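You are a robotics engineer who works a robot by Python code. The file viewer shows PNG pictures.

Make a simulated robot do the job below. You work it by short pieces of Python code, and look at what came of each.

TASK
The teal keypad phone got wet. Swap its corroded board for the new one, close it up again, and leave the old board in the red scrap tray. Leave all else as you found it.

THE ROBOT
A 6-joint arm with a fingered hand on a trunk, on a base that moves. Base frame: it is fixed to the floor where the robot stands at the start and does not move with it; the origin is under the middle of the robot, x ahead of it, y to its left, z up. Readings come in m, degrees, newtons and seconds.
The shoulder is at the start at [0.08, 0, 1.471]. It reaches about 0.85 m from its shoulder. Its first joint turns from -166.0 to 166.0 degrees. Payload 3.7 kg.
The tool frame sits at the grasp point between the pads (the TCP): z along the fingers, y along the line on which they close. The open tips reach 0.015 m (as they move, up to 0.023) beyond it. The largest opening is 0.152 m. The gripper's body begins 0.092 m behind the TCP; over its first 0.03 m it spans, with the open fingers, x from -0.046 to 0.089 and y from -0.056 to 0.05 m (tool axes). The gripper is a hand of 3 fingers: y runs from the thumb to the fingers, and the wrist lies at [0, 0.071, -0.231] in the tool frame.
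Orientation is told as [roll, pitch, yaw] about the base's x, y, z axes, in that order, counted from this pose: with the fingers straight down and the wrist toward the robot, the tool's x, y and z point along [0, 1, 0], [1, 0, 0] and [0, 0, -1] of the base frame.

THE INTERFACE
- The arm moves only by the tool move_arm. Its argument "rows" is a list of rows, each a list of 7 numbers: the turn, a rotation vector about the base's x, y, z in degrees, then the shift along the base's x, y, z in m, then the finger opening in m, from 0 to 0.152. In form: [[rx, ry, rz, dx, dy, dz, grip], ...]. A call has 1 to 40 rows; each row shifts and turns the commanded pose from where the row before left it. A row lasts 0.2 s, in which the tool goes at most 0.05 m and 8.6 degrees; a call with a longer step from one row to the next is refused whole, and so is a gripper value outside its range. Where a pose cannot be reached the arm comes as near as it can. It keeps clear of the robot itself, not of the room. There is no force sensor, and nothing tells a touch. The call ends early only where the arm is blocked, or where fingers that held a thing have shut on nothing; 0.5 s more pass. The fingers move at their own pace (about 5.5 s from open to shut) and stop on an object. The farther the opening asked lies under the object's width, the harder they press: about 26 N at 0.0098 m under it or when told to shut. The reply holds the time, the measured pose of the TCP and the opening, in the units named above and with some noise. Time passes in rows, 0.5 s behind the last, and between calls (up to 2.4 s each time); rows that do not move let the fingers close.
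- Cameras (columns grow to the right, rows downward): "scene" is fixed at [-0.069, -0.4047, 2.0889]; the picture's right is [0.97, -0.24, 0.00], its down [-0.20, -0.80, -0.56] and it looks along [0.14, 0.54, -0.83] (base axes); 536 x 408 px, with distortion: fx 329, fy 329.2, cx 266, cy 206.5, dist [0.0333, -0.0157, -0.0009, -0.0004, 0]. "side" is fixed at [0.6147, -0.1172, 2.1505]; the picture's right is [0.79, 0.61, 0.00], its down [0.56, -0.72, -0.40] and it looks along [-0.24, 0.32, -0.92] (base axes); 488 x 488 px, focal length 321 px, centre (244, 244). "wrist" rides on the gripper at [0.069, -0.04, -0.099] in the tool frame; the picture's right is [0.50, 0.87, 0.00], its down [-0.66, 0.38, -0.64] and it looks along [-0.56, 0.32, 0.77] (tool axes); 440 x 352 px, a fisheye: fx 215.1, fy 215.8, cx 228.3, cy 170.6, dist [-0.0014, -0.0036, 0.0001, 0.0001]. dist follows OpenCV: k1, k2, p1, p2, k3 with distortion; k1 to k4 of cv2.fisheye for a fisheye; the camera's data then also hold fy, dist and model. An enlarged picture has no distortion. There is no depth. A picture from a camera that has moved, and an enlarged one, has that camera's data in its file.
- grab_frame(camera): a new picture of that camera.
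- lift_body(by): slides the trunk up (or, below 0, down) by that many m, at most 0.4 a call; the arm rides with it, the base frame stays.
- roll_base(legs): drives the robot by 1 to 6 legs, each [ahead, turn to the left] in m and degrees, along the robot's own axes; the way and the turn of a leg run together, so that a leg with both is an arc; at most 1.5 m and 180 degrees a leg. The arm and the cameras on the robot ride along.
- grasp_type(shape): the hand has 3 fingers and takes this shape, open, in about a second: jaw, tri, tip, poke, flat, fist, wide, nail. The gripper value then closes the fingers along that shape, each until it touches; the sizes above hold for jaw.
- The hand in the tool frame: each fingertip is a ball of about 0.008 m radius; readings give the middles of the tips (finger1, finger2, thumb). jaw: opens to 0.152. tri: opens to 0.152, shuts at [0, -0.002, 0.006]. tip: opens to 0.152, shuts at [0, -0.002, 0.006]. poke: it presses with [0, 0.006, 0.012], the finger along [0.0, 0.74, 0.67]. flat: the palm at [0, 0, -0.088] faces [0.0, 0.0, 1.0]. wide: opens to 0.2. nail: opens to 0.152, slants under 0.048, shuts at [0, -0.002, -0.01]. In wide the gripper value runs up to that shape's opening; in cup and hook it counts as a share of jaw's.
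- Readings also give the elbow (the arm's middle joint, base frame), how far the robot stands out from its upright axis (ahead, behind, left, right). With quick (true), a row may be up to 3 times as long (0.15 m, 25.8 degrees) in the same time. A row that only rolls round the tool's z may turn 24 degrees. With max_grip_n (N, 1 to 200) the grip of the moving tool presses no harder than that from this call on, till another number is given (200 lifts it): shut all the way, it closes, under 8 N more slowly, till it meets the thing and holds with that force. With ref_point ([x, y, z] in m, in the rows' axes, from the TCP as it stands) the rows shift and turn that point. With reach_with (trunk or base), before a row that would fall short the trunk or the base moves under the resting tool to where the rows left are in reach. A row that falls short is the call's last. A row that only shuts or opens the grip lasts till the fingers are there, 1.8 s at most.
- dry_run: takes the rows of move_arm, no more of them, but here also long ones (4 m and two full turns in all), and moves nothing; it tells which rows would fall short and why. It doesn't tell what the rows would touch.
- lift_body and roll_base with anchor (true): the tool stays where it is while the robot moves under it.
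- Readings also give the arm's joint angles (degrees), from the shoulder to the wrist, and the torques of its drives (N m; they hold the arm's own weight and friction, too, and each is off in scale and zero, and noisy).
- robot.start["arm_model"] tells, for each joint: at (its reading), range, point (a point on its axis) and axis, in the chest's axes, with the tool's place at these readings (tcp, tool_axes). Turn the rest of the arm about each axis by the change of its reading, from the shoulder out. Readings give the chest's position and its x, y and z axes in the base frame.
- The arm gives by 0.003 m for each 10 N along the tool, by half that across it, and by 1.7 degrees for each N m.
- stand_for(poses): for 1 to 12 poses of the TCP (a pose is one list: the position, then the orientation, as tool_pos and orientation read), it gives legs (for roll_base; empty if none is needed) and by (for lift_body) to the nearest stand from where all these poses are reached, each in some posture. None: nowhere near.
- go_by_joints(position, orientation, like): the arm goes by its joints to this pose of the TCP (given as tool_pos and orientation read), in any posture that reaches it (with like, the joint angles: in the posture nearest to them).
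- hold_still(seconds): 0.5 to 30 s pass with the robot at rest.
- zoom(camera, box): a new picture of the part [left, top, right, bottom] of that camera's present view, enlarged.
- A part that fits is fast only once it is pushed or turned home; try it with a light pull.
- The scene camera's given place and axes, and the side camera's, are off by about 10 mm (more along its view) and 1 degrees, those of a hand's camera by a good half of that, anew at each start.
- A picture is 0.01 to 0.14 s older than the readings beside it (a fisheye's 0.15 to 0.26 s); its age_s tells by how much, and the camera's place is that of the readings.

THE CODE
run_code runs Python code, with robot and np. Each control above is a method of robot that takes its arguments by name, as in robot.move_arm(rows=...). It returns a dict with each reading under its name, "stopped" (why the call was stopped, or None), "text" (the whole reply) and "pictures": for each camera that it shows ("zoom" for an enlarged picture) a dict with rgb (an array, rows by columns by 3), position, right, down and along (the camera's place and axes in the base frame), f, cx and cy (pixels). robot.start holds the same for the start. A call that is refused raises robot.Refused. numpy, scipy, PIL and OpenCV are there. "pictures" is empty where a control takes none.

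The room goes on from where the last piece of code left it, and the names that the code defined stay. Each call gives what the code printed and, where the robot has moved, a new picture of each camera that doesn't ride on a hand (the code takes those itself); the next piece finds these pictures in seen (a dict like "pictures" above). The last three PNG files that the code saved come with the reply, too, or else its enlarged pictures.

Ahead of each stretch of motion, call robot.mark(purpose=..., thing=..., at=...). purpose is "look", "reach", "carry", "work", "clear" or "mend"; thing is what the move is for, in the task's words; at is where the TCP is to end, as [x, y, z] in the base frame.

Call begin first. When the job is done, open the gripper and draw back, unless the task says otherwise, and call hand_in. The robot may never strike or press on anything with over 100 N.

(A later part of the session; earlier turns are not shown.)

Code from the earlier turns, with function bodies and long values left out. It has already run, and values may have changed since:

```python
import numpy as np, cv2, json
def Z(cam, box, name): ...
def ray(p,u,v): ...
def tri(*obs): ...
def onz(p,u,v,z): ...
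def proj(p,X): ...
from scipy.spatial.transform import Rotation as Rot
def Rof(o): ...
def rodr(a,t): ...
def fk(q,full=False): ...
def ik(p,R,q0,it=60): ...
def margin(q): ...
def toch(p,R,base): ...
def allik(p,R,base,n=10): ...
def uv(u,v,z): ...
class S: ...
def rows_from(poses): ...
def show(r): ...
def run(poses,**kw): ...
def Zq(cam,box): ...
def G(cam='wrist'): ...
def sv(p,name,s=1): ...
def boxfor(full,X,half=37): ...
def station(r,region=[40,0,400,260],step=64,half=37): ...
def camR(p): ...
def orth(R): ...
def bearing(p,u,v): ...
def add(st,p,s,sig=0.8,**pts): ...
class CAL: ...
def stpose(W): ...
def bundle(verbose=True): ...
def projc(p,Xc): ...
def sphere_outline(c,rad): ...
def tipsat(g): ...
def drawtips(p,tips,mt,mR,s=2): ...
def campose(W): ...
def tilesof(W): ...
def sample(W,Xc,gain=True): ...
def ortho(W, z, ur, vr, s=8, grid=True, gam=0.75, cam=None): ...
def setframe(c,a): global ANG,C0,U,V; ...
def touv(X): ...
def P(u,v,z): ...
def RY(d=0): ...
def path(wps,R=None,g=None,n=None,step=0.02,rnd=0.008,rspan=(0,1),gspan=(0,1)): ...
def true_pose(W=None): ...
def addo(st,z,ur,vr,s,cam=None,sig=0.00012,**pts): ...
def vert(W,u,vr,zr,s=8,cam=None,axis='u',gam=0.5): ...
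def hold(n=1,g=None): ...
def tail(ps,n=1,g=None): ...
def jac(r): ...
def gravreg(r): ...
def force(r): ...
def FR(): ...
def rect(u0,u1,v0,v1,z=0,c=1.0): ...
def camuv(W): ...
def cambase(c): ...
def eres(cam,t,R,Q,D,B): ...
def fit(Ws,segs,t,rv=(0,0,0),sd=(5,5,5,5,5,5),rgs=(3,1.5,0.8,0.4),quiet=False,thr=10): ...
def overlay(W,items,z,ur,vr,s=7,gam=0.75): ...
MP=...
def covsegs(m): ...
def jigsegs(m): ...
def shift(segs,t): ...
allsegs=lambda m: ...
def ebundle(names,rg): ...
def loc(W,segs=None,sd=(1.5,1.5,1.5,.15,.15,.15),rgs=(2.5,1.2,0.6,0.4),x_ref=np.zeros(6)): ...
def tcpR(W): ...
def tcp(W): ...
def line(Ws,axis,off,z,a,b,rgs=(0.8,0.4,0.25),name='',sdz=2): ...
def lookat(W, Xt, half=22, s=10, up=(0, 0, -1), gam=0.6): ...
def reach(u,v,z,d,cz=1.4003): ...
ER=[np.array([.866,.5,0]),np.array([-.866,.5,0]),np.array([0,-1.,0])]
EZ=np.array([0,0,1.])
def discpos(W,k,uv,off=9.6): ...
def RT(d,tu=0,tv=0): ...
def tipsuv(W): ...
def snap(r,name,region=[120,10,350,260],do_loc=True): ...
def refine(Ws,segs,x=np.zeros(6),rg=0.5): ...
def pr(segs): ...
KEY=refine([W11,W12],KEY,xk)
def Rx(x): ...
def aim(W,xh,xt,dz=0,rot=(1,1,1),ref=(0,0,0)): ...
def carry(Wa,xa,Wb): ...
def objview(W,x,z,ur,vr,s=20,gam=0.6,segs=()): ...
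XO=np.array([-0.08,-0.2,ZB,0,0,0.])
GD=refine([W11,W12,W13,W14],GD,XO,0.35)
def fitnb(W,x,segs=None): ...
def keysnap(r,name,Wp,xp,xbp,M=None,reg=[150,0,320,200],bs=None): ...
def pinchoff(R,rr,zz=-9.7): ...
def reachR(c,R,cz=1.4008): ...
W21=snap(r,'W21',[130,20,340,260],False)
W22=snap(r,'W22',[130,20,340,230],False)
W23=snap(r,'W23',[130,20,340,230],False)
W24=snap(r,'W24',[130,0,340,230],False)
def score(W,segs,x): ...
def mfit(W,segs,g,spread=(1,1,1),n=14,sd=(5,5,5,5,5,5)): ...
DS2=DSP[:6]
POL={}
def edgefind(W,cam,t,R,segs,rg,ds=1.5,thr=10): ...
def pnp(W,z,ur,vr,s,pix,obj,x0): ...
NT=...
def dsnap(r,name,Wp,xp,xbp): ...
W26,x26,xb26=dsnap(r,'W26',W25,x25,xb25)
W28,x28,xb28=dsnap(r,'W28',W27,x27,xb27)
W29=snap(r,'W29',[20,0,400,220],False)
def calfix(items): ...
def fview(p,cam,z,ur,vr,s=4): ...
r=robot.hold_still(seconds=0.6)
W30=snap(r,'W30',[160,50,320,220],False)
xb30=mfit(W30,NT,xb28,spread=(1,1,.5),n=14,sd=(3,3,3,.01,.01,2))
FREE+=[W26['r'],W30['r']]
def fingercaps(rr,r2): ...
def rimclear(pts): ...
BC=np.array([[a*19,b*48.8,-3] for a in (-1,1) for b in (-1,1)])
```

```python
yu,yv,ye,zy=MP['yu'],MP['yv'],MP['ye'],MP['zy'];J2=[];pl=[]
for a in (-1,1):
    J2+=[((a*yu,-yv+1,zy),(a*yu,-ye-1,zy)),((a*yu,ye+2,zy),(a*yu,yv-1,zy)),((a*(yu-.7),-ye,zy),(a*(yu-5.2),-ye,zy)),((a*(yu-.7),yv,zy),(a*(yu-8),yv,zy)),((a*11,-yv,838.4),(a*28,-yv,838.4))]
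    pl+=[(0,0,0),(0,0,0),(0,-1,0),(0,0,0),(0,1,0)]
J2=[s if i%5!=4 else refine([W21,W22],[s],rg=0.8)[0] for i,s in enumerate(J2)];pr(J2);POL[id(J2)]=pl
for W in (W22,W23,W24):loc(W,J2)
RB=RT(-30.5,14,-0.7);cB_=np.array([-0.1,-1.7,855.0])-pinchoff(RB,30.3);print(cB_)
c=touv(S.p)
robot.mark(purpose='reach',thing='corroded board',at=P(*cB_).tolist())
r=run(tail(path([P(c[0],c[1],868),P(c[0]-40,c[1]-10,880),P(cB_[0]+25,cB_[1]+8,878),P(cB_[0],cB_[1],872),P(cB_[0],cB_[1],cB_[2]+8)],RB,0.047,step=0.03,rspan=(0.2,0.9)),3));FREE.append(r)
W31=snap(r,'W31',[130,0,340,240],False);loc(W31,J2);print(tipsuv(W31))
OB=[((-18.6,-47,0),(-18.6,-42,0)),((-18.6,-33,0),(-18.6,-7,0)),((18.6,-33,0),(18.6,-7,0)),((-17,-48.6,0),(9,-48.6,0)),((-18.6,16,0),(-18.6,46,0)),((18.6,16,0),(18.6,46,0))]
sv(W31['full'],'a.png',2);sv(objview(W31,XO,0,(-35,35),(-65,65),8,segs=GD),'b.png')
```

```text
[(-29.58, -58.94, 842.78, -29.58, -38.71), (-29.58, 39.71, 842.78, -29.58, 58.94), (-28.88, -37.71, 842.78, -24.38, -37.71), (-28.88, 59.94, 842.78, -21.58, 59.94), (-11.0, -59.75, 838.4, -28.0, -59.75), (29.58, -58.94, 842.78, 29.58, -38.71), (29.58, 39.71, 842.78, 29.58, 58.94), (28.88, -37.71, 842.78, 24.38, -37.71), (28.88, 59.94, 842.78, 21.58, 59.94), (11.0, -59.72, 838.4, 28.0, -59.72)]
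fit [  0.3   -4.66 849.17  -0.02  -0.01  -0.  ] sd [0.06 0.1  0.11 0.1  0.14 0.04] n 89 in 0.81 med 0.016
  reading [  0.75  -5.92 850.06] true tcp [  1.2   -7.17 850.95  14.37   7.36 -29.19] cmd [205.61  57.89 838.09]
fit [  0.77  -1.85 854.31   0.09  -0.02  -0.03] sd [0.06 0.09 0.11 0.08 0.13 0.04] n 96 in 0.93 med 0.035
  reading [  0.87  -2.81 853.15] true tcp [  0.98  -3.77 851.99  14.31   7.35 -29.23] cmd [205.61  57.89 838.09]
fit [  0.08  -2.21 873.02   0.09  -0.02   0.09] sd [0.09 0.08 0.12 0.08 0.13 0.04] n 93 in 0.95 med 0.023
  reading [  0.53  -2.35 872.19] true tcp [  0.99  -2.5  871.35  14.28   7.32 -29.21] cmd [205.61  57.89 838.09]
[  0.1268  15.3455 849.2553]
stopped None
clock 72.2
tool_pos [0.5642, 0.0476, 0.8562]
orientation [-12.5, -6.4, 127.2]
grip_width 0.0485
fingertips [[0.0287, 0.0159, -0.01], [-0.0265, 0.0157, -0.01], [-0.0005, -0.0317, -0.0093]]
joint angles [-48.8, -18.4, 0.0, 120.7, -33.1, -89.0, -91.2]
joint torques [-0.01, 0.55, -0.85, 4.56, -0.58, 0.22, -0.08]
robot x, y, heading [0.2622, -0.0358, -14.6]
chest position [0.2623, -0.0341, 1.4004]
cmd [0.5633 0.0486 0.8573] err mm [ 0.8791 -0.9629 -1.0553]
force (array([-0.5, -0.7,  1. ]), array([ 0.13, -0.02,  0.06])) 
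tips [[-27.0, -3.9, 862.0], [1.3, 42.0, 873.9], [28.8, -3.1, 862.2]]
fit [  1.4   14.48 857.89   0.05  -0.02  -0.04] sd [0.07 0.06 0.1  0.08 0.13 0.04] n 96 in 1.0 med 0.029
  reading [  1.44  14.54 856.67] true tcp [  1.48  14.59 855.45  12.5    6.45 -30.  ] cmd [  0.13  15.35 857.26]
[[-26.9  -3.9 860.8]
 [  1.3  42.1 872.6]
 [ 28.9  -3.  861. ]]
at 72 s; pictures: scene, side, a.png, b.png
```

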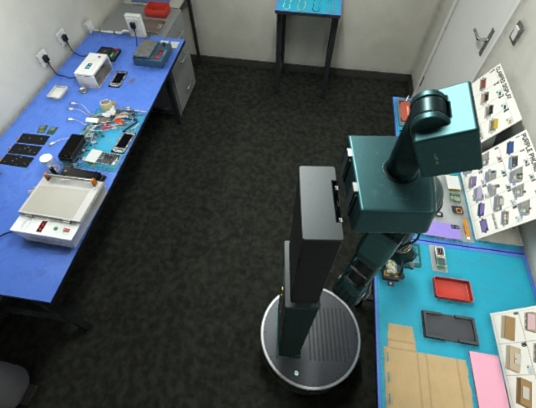

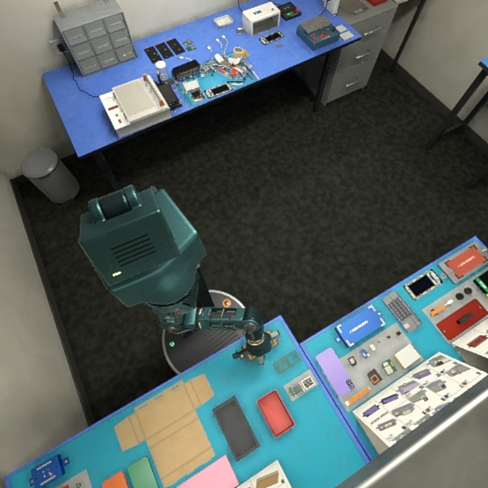

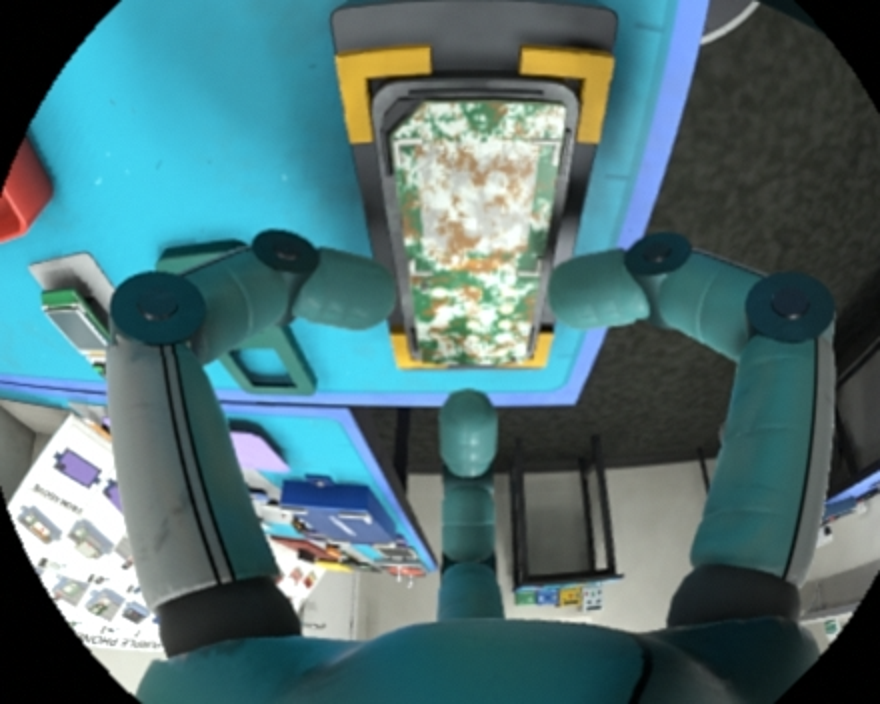

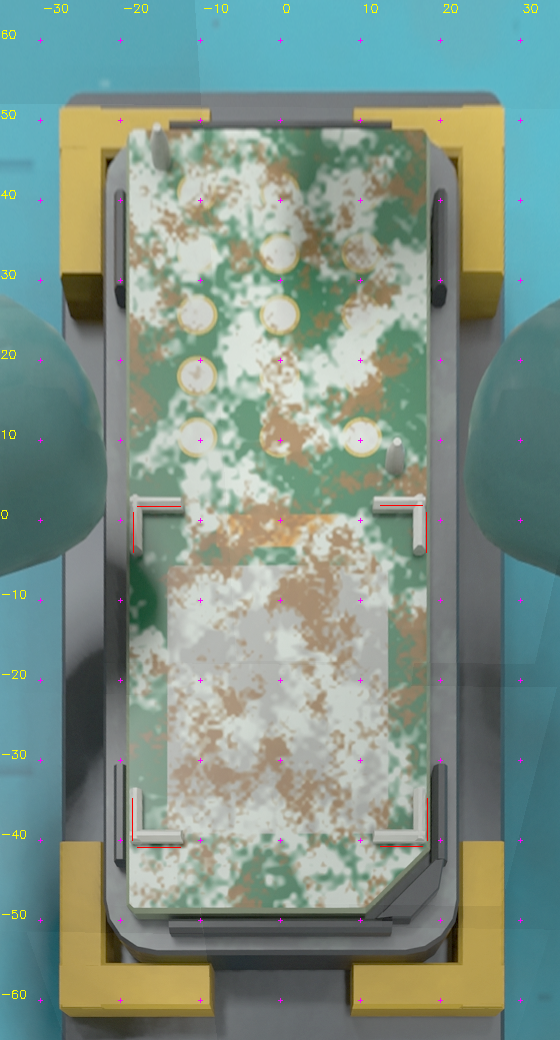

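```python
def mloc(W,segs):
    W.pop('cam',None);o,Rc=camuv(W);p=touv(stpose(W)[0]);sg=shift(segs,-p)
    if id(segs) in POL: POL[id(sg)]=POL[id(segs)]
    x=mfit(W,sg,np.r_[p,0,0,0],spread=(1.2,1.2,1.2),n=16,sd=(2,2,2,.15,.15,.15));POL.pop(id(sg),None);R=Rx(x)
    W['cam']=(R.T@(o-x[:3])+p,R.T@Rc);print('  reading',np.round(p,2),'true tcp',tcp(W),'tips',tipsuv(W).tolist())
c=touv(S.p)+[-1.1,0.8,-6.3]
r=run(tail(tail(path([P(*c)],n=3),2),4,0.036),max_grip_n=10)
W32=snap(r,'W32',[130,0,340,240],False);mloc(W32,J2)
sv(lookat(W32,(10,-6,-3),45,11),'b.png')
```

```text
stopped None
clock 75.0
tool_pos [0.5636, 0.0476, 0.8496]
orientation [-12.5, -6.4, 127.2]
grip_width 0.038
fingertips [[0.0265, 0.0155, -0.0094], [-0.02, 0.0112, -0.0119], [0.0002, -0.0285, -0.0086]]
joint angles [-49.2, -18.3, 0.0, 119.2, -33.3, -88.2, -90.1]
joint torques [-0.5, 0.43, -0.73, 3.67, -0.32, 0.17, -0.09]
robot x, y, heading [0.2622, -0.0358, -14.6]
chest position [0.2623, -0.0343, 1.4004]
cmd [0.5626 0.0497 0.851 ] err mm [ 0.9831 -2.1267 -1.3553]
force (array([-0.8,  0.5, -2.2]), array([ 0.04, -0.05,  0.04])) 
tips [[-27.6, -0.0, 855.0], [-0.2, 35.9, 867.0], [23.6, 0.1, 855.0]]
fit [ -2.31  18.7  850.33  -0.1    0.03  -0.01] sd [0.06 0.07 0.1  0.09 0.14 0.04] n 88 in 0.88 med 0.019
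  reading [ -0.65  16.6  849.9 ] true tcp [  1.02  14.49 849.46  12.63   6.45 -30.05] tips [[-26.0, -2.1, 854.6], [1.4, 33.8, 866.6], [25.3, -2.0, 854.5]]
at 75 s; pictures: scene, side, b.png
```

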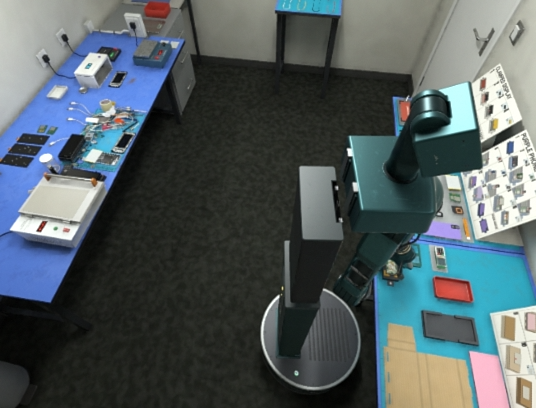

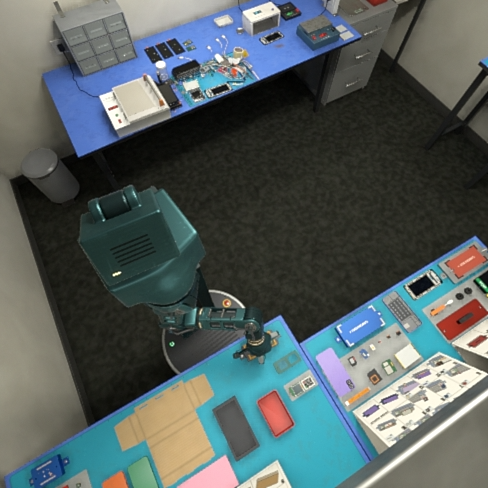

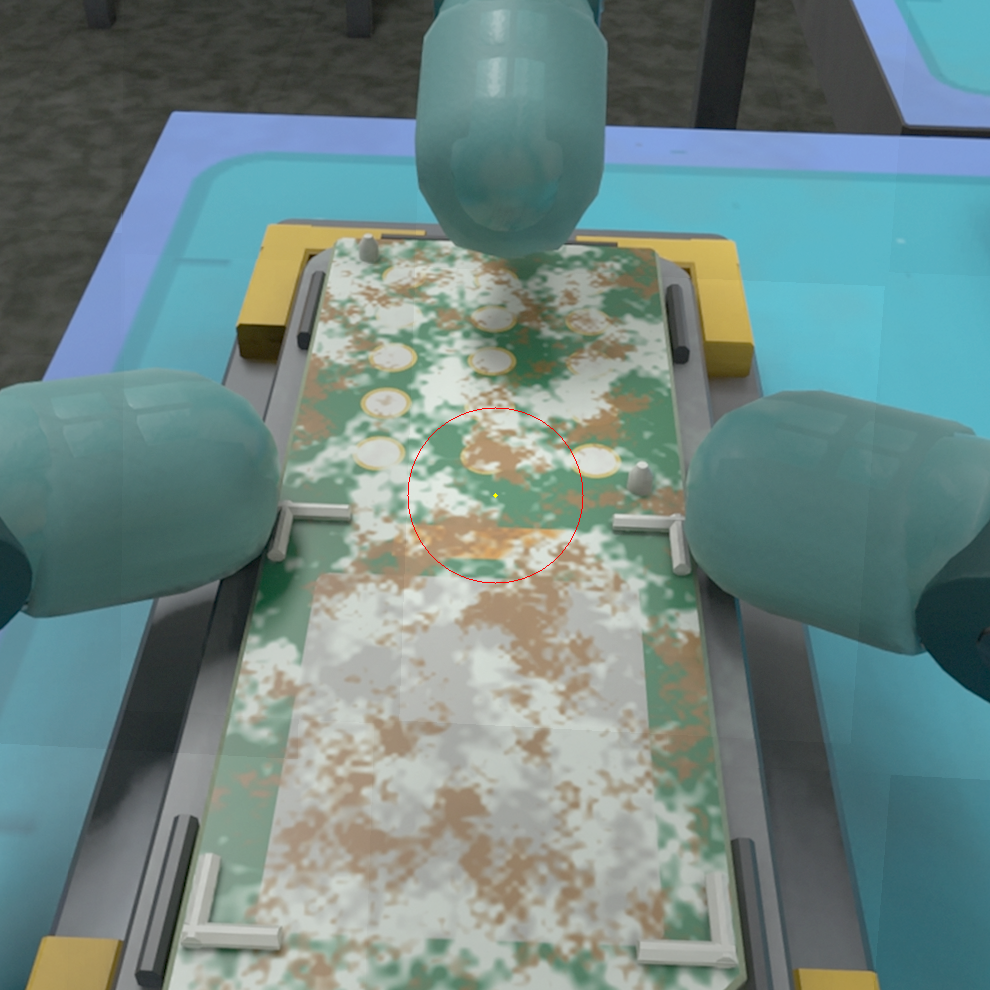

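```python
c=touv(S.p)
robot.mark(purpose='carry',thing='corroded board',at=P(c[0],c[1],876).tolist())
r=run(tail([(P(c[0],c[1],z),S.R,0.032) for z in (851.6,853.2,856,860,866,872,876)],3));FREE.append(r)
W33=snap(r,'W33',[130,0,340,240],False);mloc(W33,J2)
sv(W33['full'],'a.png',2);sv(lookat(W33,(10,-6,-3),45,11),'b.png')
```

```text
stopped None
clock 77.2
tool_pos [0.5628, 0.0504, 0.8743]
orientation [-12.5, -6.4, 127.2]
grip_width 0.0367
fingertips [[0.0265, 0.0155, -0.0094], [-0.0161, 0.0097, -0.0147], [0.0002, -0.0285, -0.0086]]
joint angles [-49.7, -17.9, 0.0, 124.5, -33.4, -93.1, -92.8]
joint torques [-0.27, 0.94, -0.8, 4.15, -0.59, 0.23, -0.06]
robot x, y, heading [0.2622, -0.0358, -14.6]
chest position [0.2624, -0.034, 1.4004]
cmd [0.5626 0.0497 0.876 ] err mm [ 0.1831  0.6733 -1.7   ]
force (array([-0. ,  0. , -0.3]), array([ 0.02, -0.03,  0.02])) 
tips [[-27.8, -0.2, 880.8], [-1.1, 31.1, 894.6], [23.5, -0.0, 880.8]]
fit [ -0.78  17.41 876.36  -0.09   0.02  -0.02] sd [0.12 0.08 0.14 0.1  0.14 0.05] n 86 in 0.76 med 0.014
  reading [ -0.79  16.43 875.72] true tcp [ -0.8   15.44 875.08  12.69   6.47 -30.  ] tips [[-27.8, -1.2, 880.2], [-1.2, 30.1, 893.9], [23.5, -1.0, 880.2]]
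at 77 s; pictures: scene, side, a.png, b.png
```

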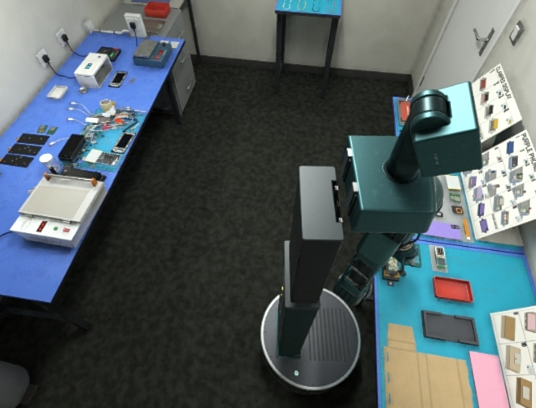

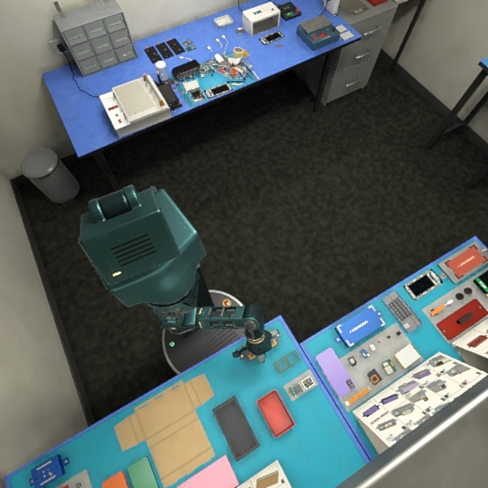

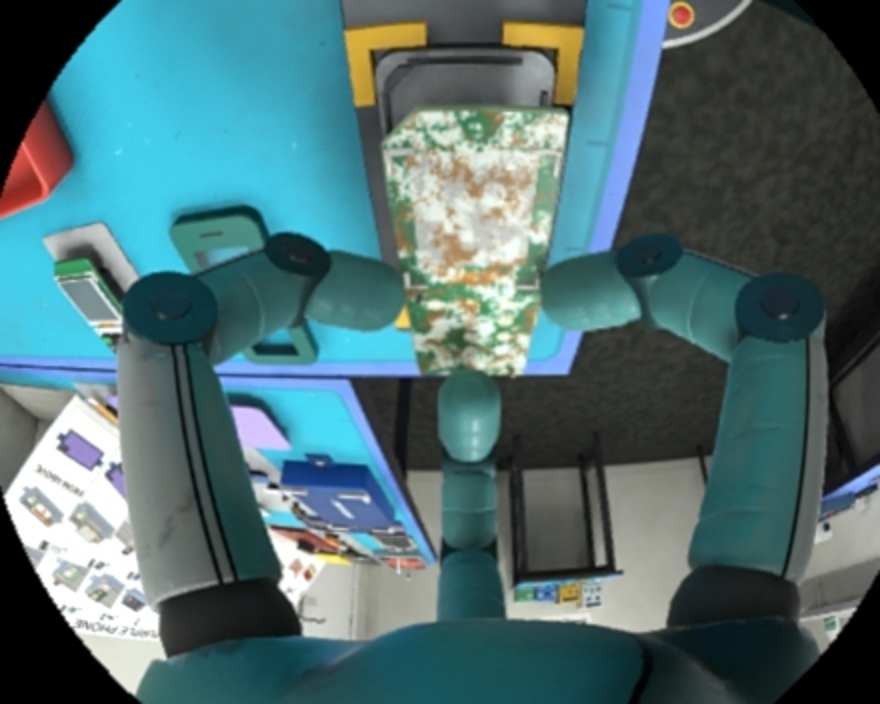

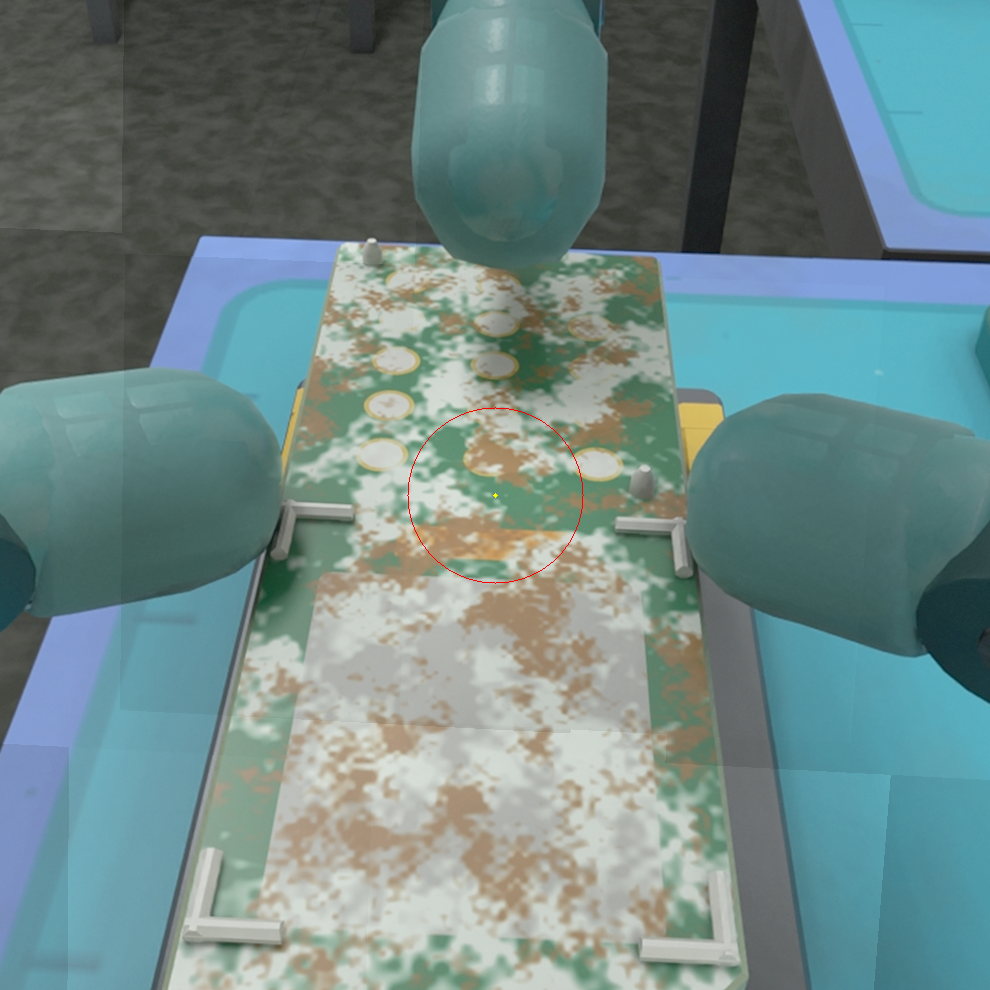

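```python
p32,R32=tcpR(W32);pg=p32-XO[:3];Rc=FR().T@S.R
def boardto(t,pit,yaw):
    Rb=Rot.from_euler('xz',[pit,yaw],degrees=True).as_matrix();return np.array(t)+Rb@pg,FR()@Rb@Rc,Rb
t0_=touv(S.p)-pg;ps=[];N=18;from scipy.interpolate import PchipInterpolator as PI
K=PI([0,0.35,0.72,0.86,1],[[*t0_,0,0],[105,-35,873,0,-36],[220,-70,863,-3,-73],[231.5,-72.3,854,-11,-79],[231.5,-72.3,845,-18,-80]])
for i in range(1,N+1):
    t=i/N;s=0.55*t+0.45*(3*t*t-2*t**3);k=K(s);pp,R,Rb=boardto(k[:3],k[3],k[4]);ps.append((P(*pp),R,0.032))
    cs=k[:3]+BC@Rb.T
    print(np.round(k,1),reachR(pp,R)[1:],'rim',round(rimclear(pp+fingercaps(30,22)@(FR().T@R).T),1),'corners z',round(cs[:,2].min(),1),'u',cs[:,0].min().round(),cs[:,0].max().round(),'v',cs[:,1].min().round(),cs[:,1].max().round())
rw=np.array(rows_from(ps));print(np.linalg.norm(rw[:,:3],axis=1).max(),np.linalg.norm(rw[:,3:6],axis=1).max())
dr=robot.dry_run(rows=rw.tolist())['text'];print(dr)
if dr.startswith('every') and np.linalg.norm(rw[:,:3],axis=1).max()<8.6:
    robot.mark(purpose='carry',thing='corroded board',at=ps[-1][0].tolist())
    r=run(tail(ps,3));W34=snap(r,'W34',[90,0,380,240],False)
    sv(W34['full'],'a.png',2);sv(Zq('scene',[420,262,490,315]),'b.png',2);sv(Zq('side',[245,380,310,445]),'c.png',2)
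```

```text
[  8.4  -2.3 874.8   0.   -3.6] (21, np.float64(0.0)) rim 105.8 corners z 871.8 u -14.0 30.0 v -52.0 48.0
[ 21.2  -6.8 874.7   0.   -8. ] (19, np.float64(0.0)) rim 97.9 corners z 871.7 u -4.0 47.0 v -58.0 44.0
[ 36.  -11.9 874.6   0.  -13. ] (18, np.float64(0.0)) rim 88.4 corners z 871.6 u 7.0 65.0 v -64.0 40.0
[ 52.5 -17.6 874.3   0.  -18.5] (17, np.float64(0.0)) rim 76.9 corners z 871.3 u 19.0 86.0 v -70.0 35.0
[ 70.4 -23.7 873.9   0.  -24.6] (15, np.float64(0.0)) rim 64.5 corners z 870.9 u 33.0 108.0 v -76.0 29.0
[ 89.6 -30.  873.4   0.  -30.9] (14, np.float64(0.0)) rim 52.7 corners z 870.4 u 48.0 131.0 v -82.0 22.0
[109.8 -36.5 872.9  -0.  -37.6] (12, np.float64(0.0)) rim 39.5 corners z 869.8 u 65.0 155.0 v -87.0 14.0
[133.1 -44.  871.9  -0.2 -44.9] (10, np.float64(0.0)) rim 27.2 corners z 868.8 u 85.0 181.0 v -92.0 4.0
[158.4 -51.9 870.4  -0.5 -52.6] (8, np.float64(0.0)) rim 23.9 corners z 867.0 u 108.0 209.0 v -97.0 -7.0
[182.7 -59.4 868.5  -1.1 -60.1] (6, np.float64(0.0)) rim 20.8 corners z 864.6 u 131.0 234.0 v -100.0 -19.0
[203.2 -65.5 866.3  -1.8 -66.7] (5, np.float64(0.0)) rim 20.7 corners z 861.7 u 151.0 255.0 v -102.0 -29.0
[217.2 -69.4 863.8  -2.7 -71.8] (4, np.float64(0.0)) rim 19.7 corners z 858.5 u 165.0 269.0 v -103.0 -36.0
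[225.  -71.  860.8  -4.6 -75.4] (3, np.float64(0.0)) rim 17.7 corners z 853.9 u 173.0 277.0 v -102.0 -40.0
[230.3 -72.1 856.7  -8.5 -78.1] (2, np.float64(0.0)) rim 14.0 corners z 846.5 u 179.0 281.0 v -101.0 -44.0
[231.5 -72.3 853.  -11.8 -79.2] (2, np.float64(0.0)) rim 10.9 corners z 840.1 u 180.0 281.0 v -100.0 -45.0
[231.5 -72.3 849.9 -14.3 -79.7] (2, np.float64(0.0)) rim 8.4 corners z 835.0 u 181.0 281.0 v -100.0 -45.0
[231.5 -72.3 847.2 -16.4 -79.9] (3, np.float64(0.0)) rim 6.1 corners z 830.6 u 181.0 280.0 v -99.0 -46.0
[231.5 -72.3 845.  -18.  -80. ] (4, np.float64(0.0)) rim 4.4 corners z 827.1 u 182.0 280.0 v -99.0 -46.0
7.756869634603059 0.02821551885996101
every row is in reach
fingertips at the last pose, as now bent (base frame): [[0.749, -0.098, 0.85], [0.777, -0.131, 0.853], [0.738, -0.148, 0.85]]
stopped None
clock 81.9
tool_pos [0.7582, -0.1266, 0.8398]
orientation [3.0, 2.4, 46.7]
grip_width 0.0367
fingertips [[0.0265, 0.0155, -0.0094], [-0.0161, 0.0097, -0.0147], [0.0002, -0.0285, -0.0086]]
joint angles [-11.8, 36.1, 0.0, 44.2, -31.1, -109.8, -53.5]
joint torques [-0.29, 12.57, -0.6, 3.2, -0.56, -0.49, -0.08]
robot x, y, heading [0.2622, -0.0358, -14.6]
chest position [0.2626, -0.0341, 1.4004]
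cmd [ 0.7564 -0.1262  0.8416] err mm [ 1.8288 -0.4462 -1.761 ]
force (array([-0. ,  0.2, -0.7]), array([-0.04,  0.03, -0.02])) 
tips [[228.8, -46.6, 851.5], [266.9, -67.0, 854.7], [237.8, -97.1, 851.1]]
at 82 s; pictures: scene, side, a.png, b.png, c.png
```

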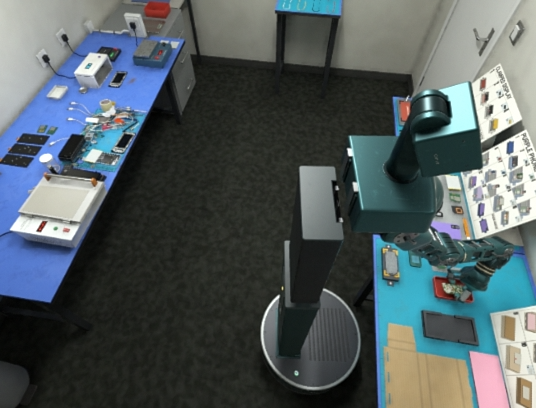

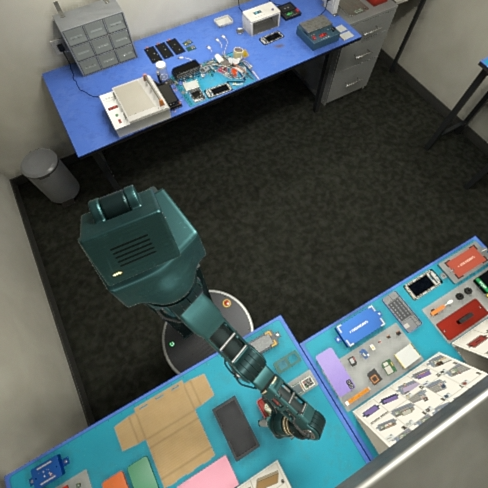

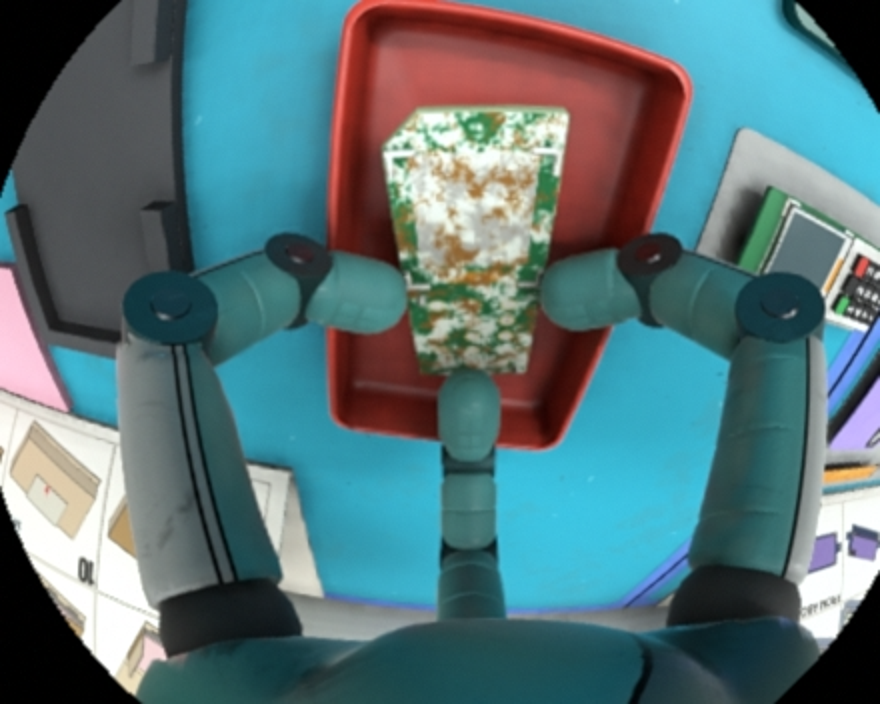

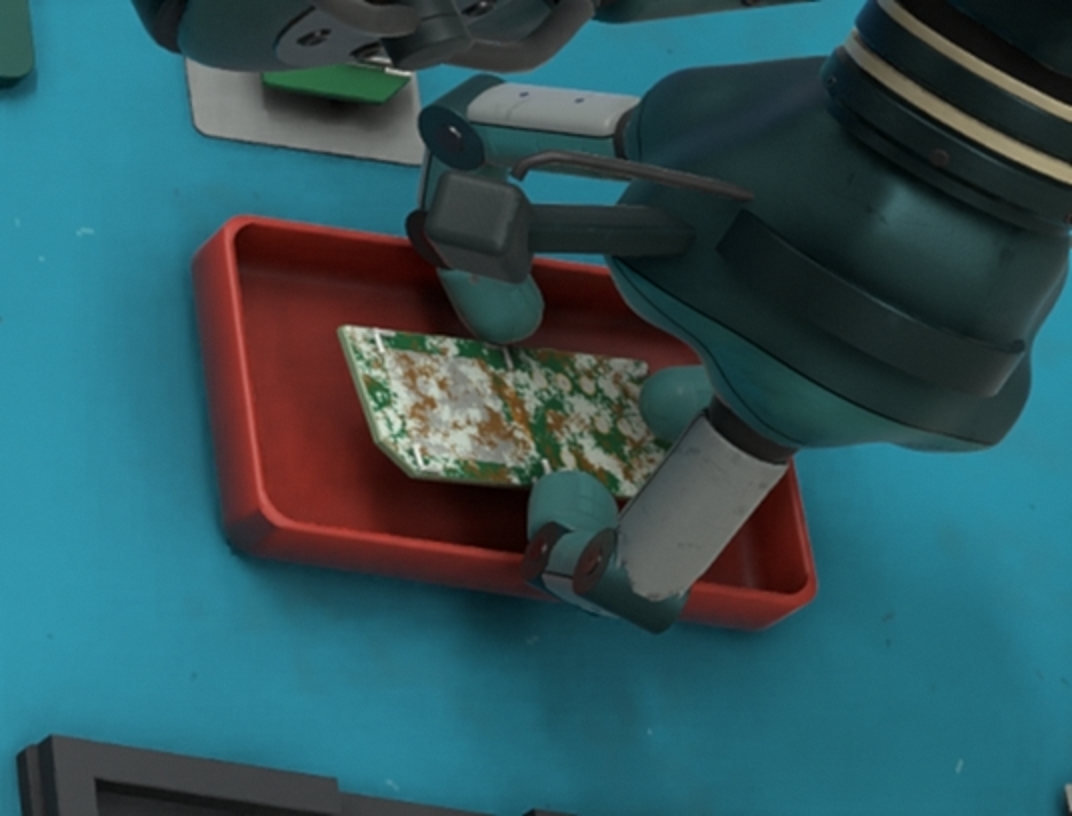

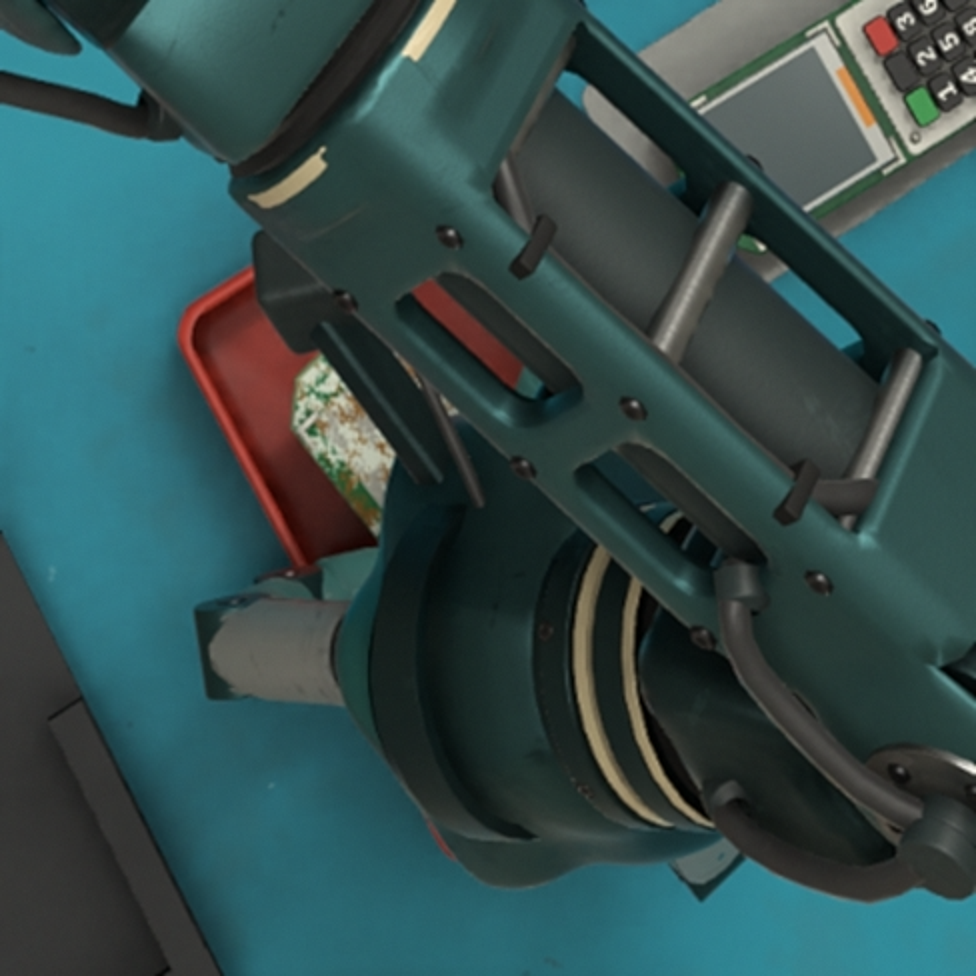

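```python
cE=Zq('scene',[365,238,421,290])
c=touv(S.p)+[0,0,-2]
robot.mark(purpose='clear',thing='corroded board',at=P(*c).tolist())
r=run([(P(*c),S.R,g) for g in (0.036,0.040,0.044,0.048,0.048,0.048)])
W35=snap(r,'W35',[90,0,440,240],False)
sv(W35['full'],'a.png',2);sv(Zq('scene',[420,262,490,315]),'b.png',2);sv(cE,'c.png',2)
```

```text
stopped None
clock 83.6
tool_pos [0.7576, -0.1286, 0.8384]
orientation [2.8, 2.4, 46.6]
grip_width 0.0478
fingertips [[0.028, 0.0155, -0.0107], [-0.0261, 0.0153, -0.01], [0.0, -0.0319, -0.0109]]
joint angles [-11.7, 36.1, 0.0, 44.0, -31.1, -109.5, -53.3]
joint torques [-0.17, 12.0, -0.63, 3.16, -0.44, -0.17, -0.05]
robot x, y, heading [0.2622, -0.0358, -14.6]
chest position [0.2617, -0.032, 1.401]
cmd [ 0.7564 -0.1262  0.8396] err mm [ 1.2288 -2.4462 -1.161 ]
force (array([ 0.8,  0.2, -2.7]), array([0.04, 0.04, 0.  ])) 
tips [[227.3, -47.8, 851.0], [277.7, -67.0, 847.6], [236.9, -102.0, 851.7]]
at 84 s; pictures: scene, side, a.png, b.png, c.png
```

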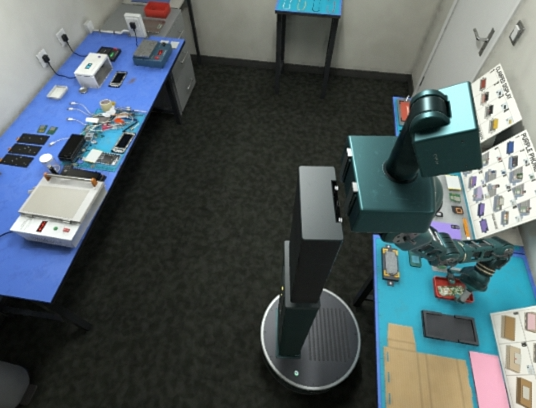

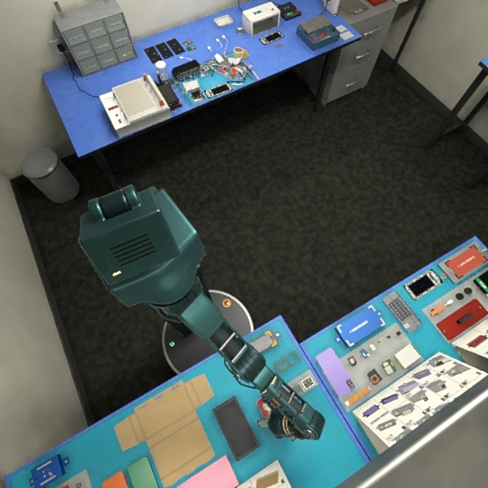

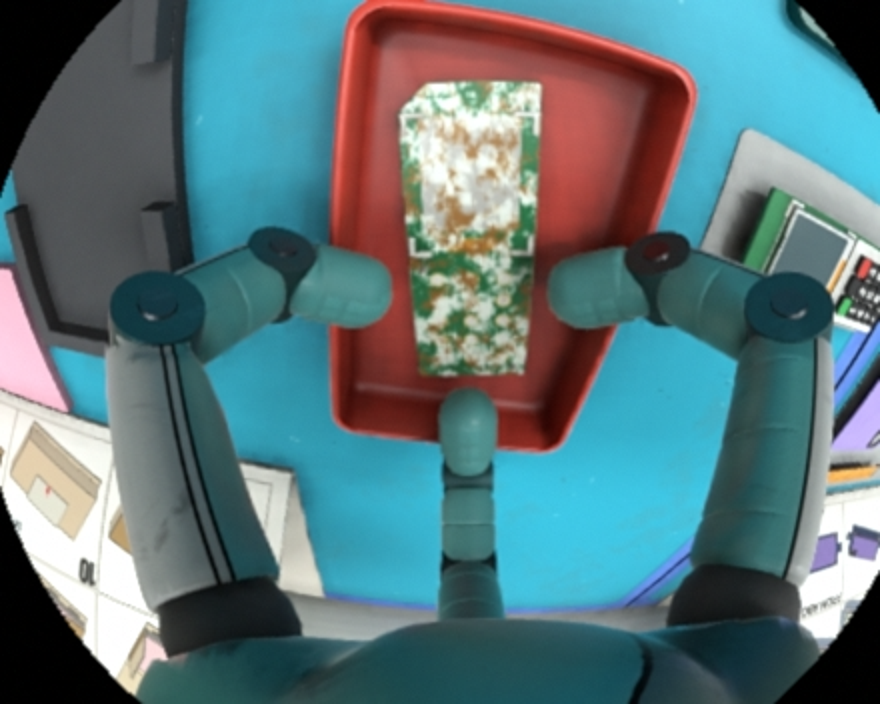

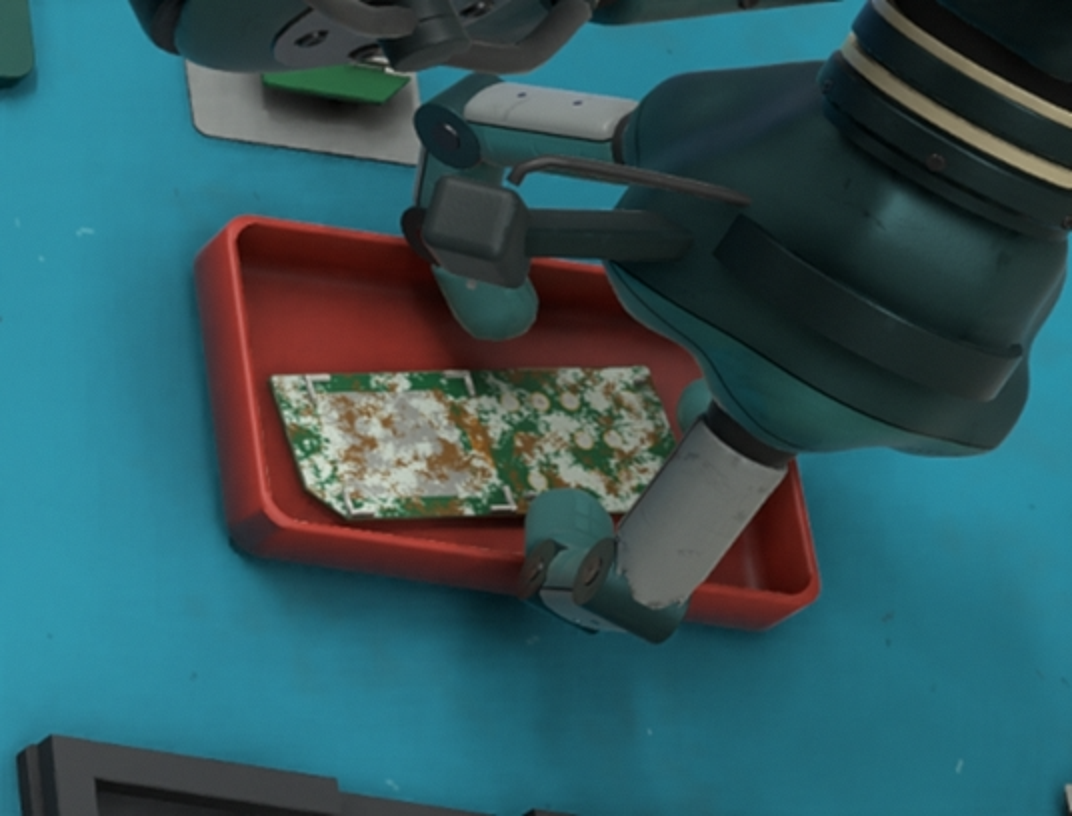

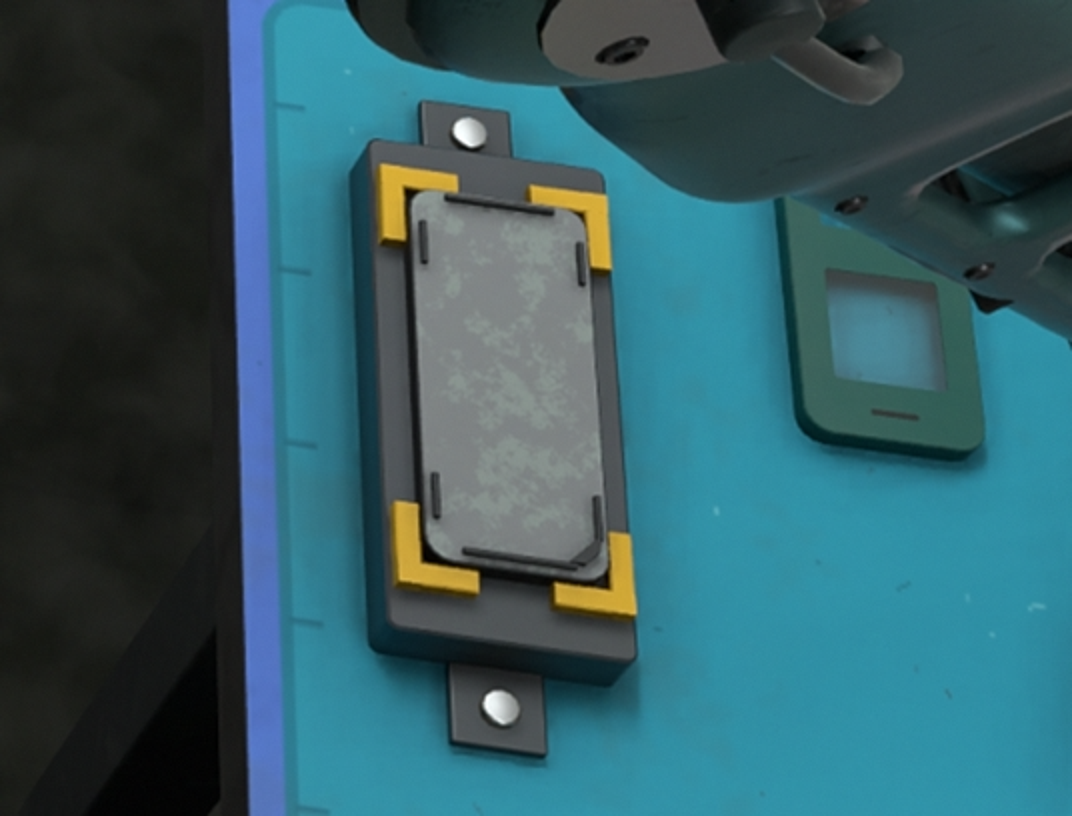

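```python
FREE.append(W34['r'])
xbN=np.array([204.0,62.8,834.2,0,0,-1.0])
RN=RT(-31.5,18,-0.7);cN=xbN[:3]+[0,-1.7,6.6]-pinchoff(RN,30.3);print(cN)
c=touv(S.p)
ps=path([P(c[0]-1,c[1],862),P(c[0]-8,c[1]+35,872),P(cN[0],cN[1]-12,866),P(cN[0],cN[1],856),P(cN[0],cN[1],cN[2]+8)],RN,0.048,n=18,rspan=(0.04,0.93))
rw=np.array(rows_from(ps));print(np.linalg.norm(rw[:,:3],axis=1).max(),[round(rimclear(touv(p)+fingercaps(32,32)@(FR().T@R).T),1) for p,R,g in ps],[round((touv(p)+fingercaps(32,32)@(FR().T@R).T)[:,2].min()-9.8) for p,R,g in ps])
dr=robot.dry_run(rows=rw.tolist())['text'];print(dr)
if dr.startswith('every'):
    robot.mark(purpose='reach',thing='new board',at=P(*cN).tolist())
    r=run(tail(ps,3));FREE.append(r);W36=snap(r,'W36',[150,20,330,220],False)
    xd36=mfit(W36,DS2,xbN,spread=(1.5,1.5,1.5));xb36=mfit(W36,NT,xd36*[1,1,1,0,0,1],spread=(.4,.6,.3),n=8,sd=(3,3,3,.01,.01,2));xk36=mfit(W36,KEY,xb36,spread=(.4,.6,.3),n=8)
    sv(W36['full'],'a.png',2);sv(objview(W36,xb36,0,(-28,28),(-55,55),10,segs=NT),'b.png')
```

```text
[204.4841  78.4999 836.26  ]
6.849044606140449 [np.float64(4.5), np.float64(10.8), np.float64(17.0), np.float64(21.6), np.float64(23.3), np.float64(26.6), np.float64(29.9), np.float64(25.9), np.float64(21.1), np.float64(23.0), np.float64(27.8), np.float64(34.0), np.float64(43.6), np.float64(52.3), np.float64(57.8), np.float64(59.1), np.float64(57.0), np.float64(55.3)] [840, 847, 855, 861, 865, 867, 867, 866, 865, 863, 862, 861, 860, 858, 854, 847, 842, 837]
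every row is in reach
fingertips at the last pose, as now bent (base frame): [[0.744, 0.021, 0.847], [0.787, 0.05, 0.861], [0.795, -0.001, 0.847]]
stopped None
clock 87.9
tool_pos [0.7762, 0.0255, 0.8425]
orientation [-15.9, -8.7, 126.8]
grip_width 0.049
fingertips [[0.028, 0.0155, -0.0107], [-0.0282, 0.0161, -0.01], [0.0, -0.0319, -0.0109]]
joint angles [-25.7, 12.2, 0.0, 85.0, -23.6, -72.0, -106.6]
joint torques [-0.14, 8.26, -0.72, 4.79, -0.44, 0.32, 0.0]
robot x, y, heading [0.2622, -0.0358, -14.6]
chest position [0.2622, -0.032, 1.401]
cmd [0.7762 0.0276 0.8443] err mm [ 0.0177 -2.0776 -1.76  ]
force (array([-0.7, -0.5,  0.9]), array([ 0.08, -0.08, -0.04])) 
tips [[177.3, 60.0, 849.0], [206.1, 106.0, 863.6], [232.4, 58.9, 849.6]]
fit [204.01  63.69 834.7   -0.16  -0.23  -1.09] sd [0.08 0.18 0.16 0.27 0.49 0.21] n 84 in 1.0 med 0.002
fit [204.24  63.01 834.98  -0.    -0.    -1.15] sd [0.04 0.1  0.15 0.01 0.01 0.07] n 89 in 0.89 med 0.012
fit [204.62  63.63 834.29   0.97   0.03  -0.3 ] sd [0.09 0.3  0.25 0.23 0.36 0.28] n 110 in 0.84 med 0.031
at 88 s; pictures: scene, side, a.png, b.png
```

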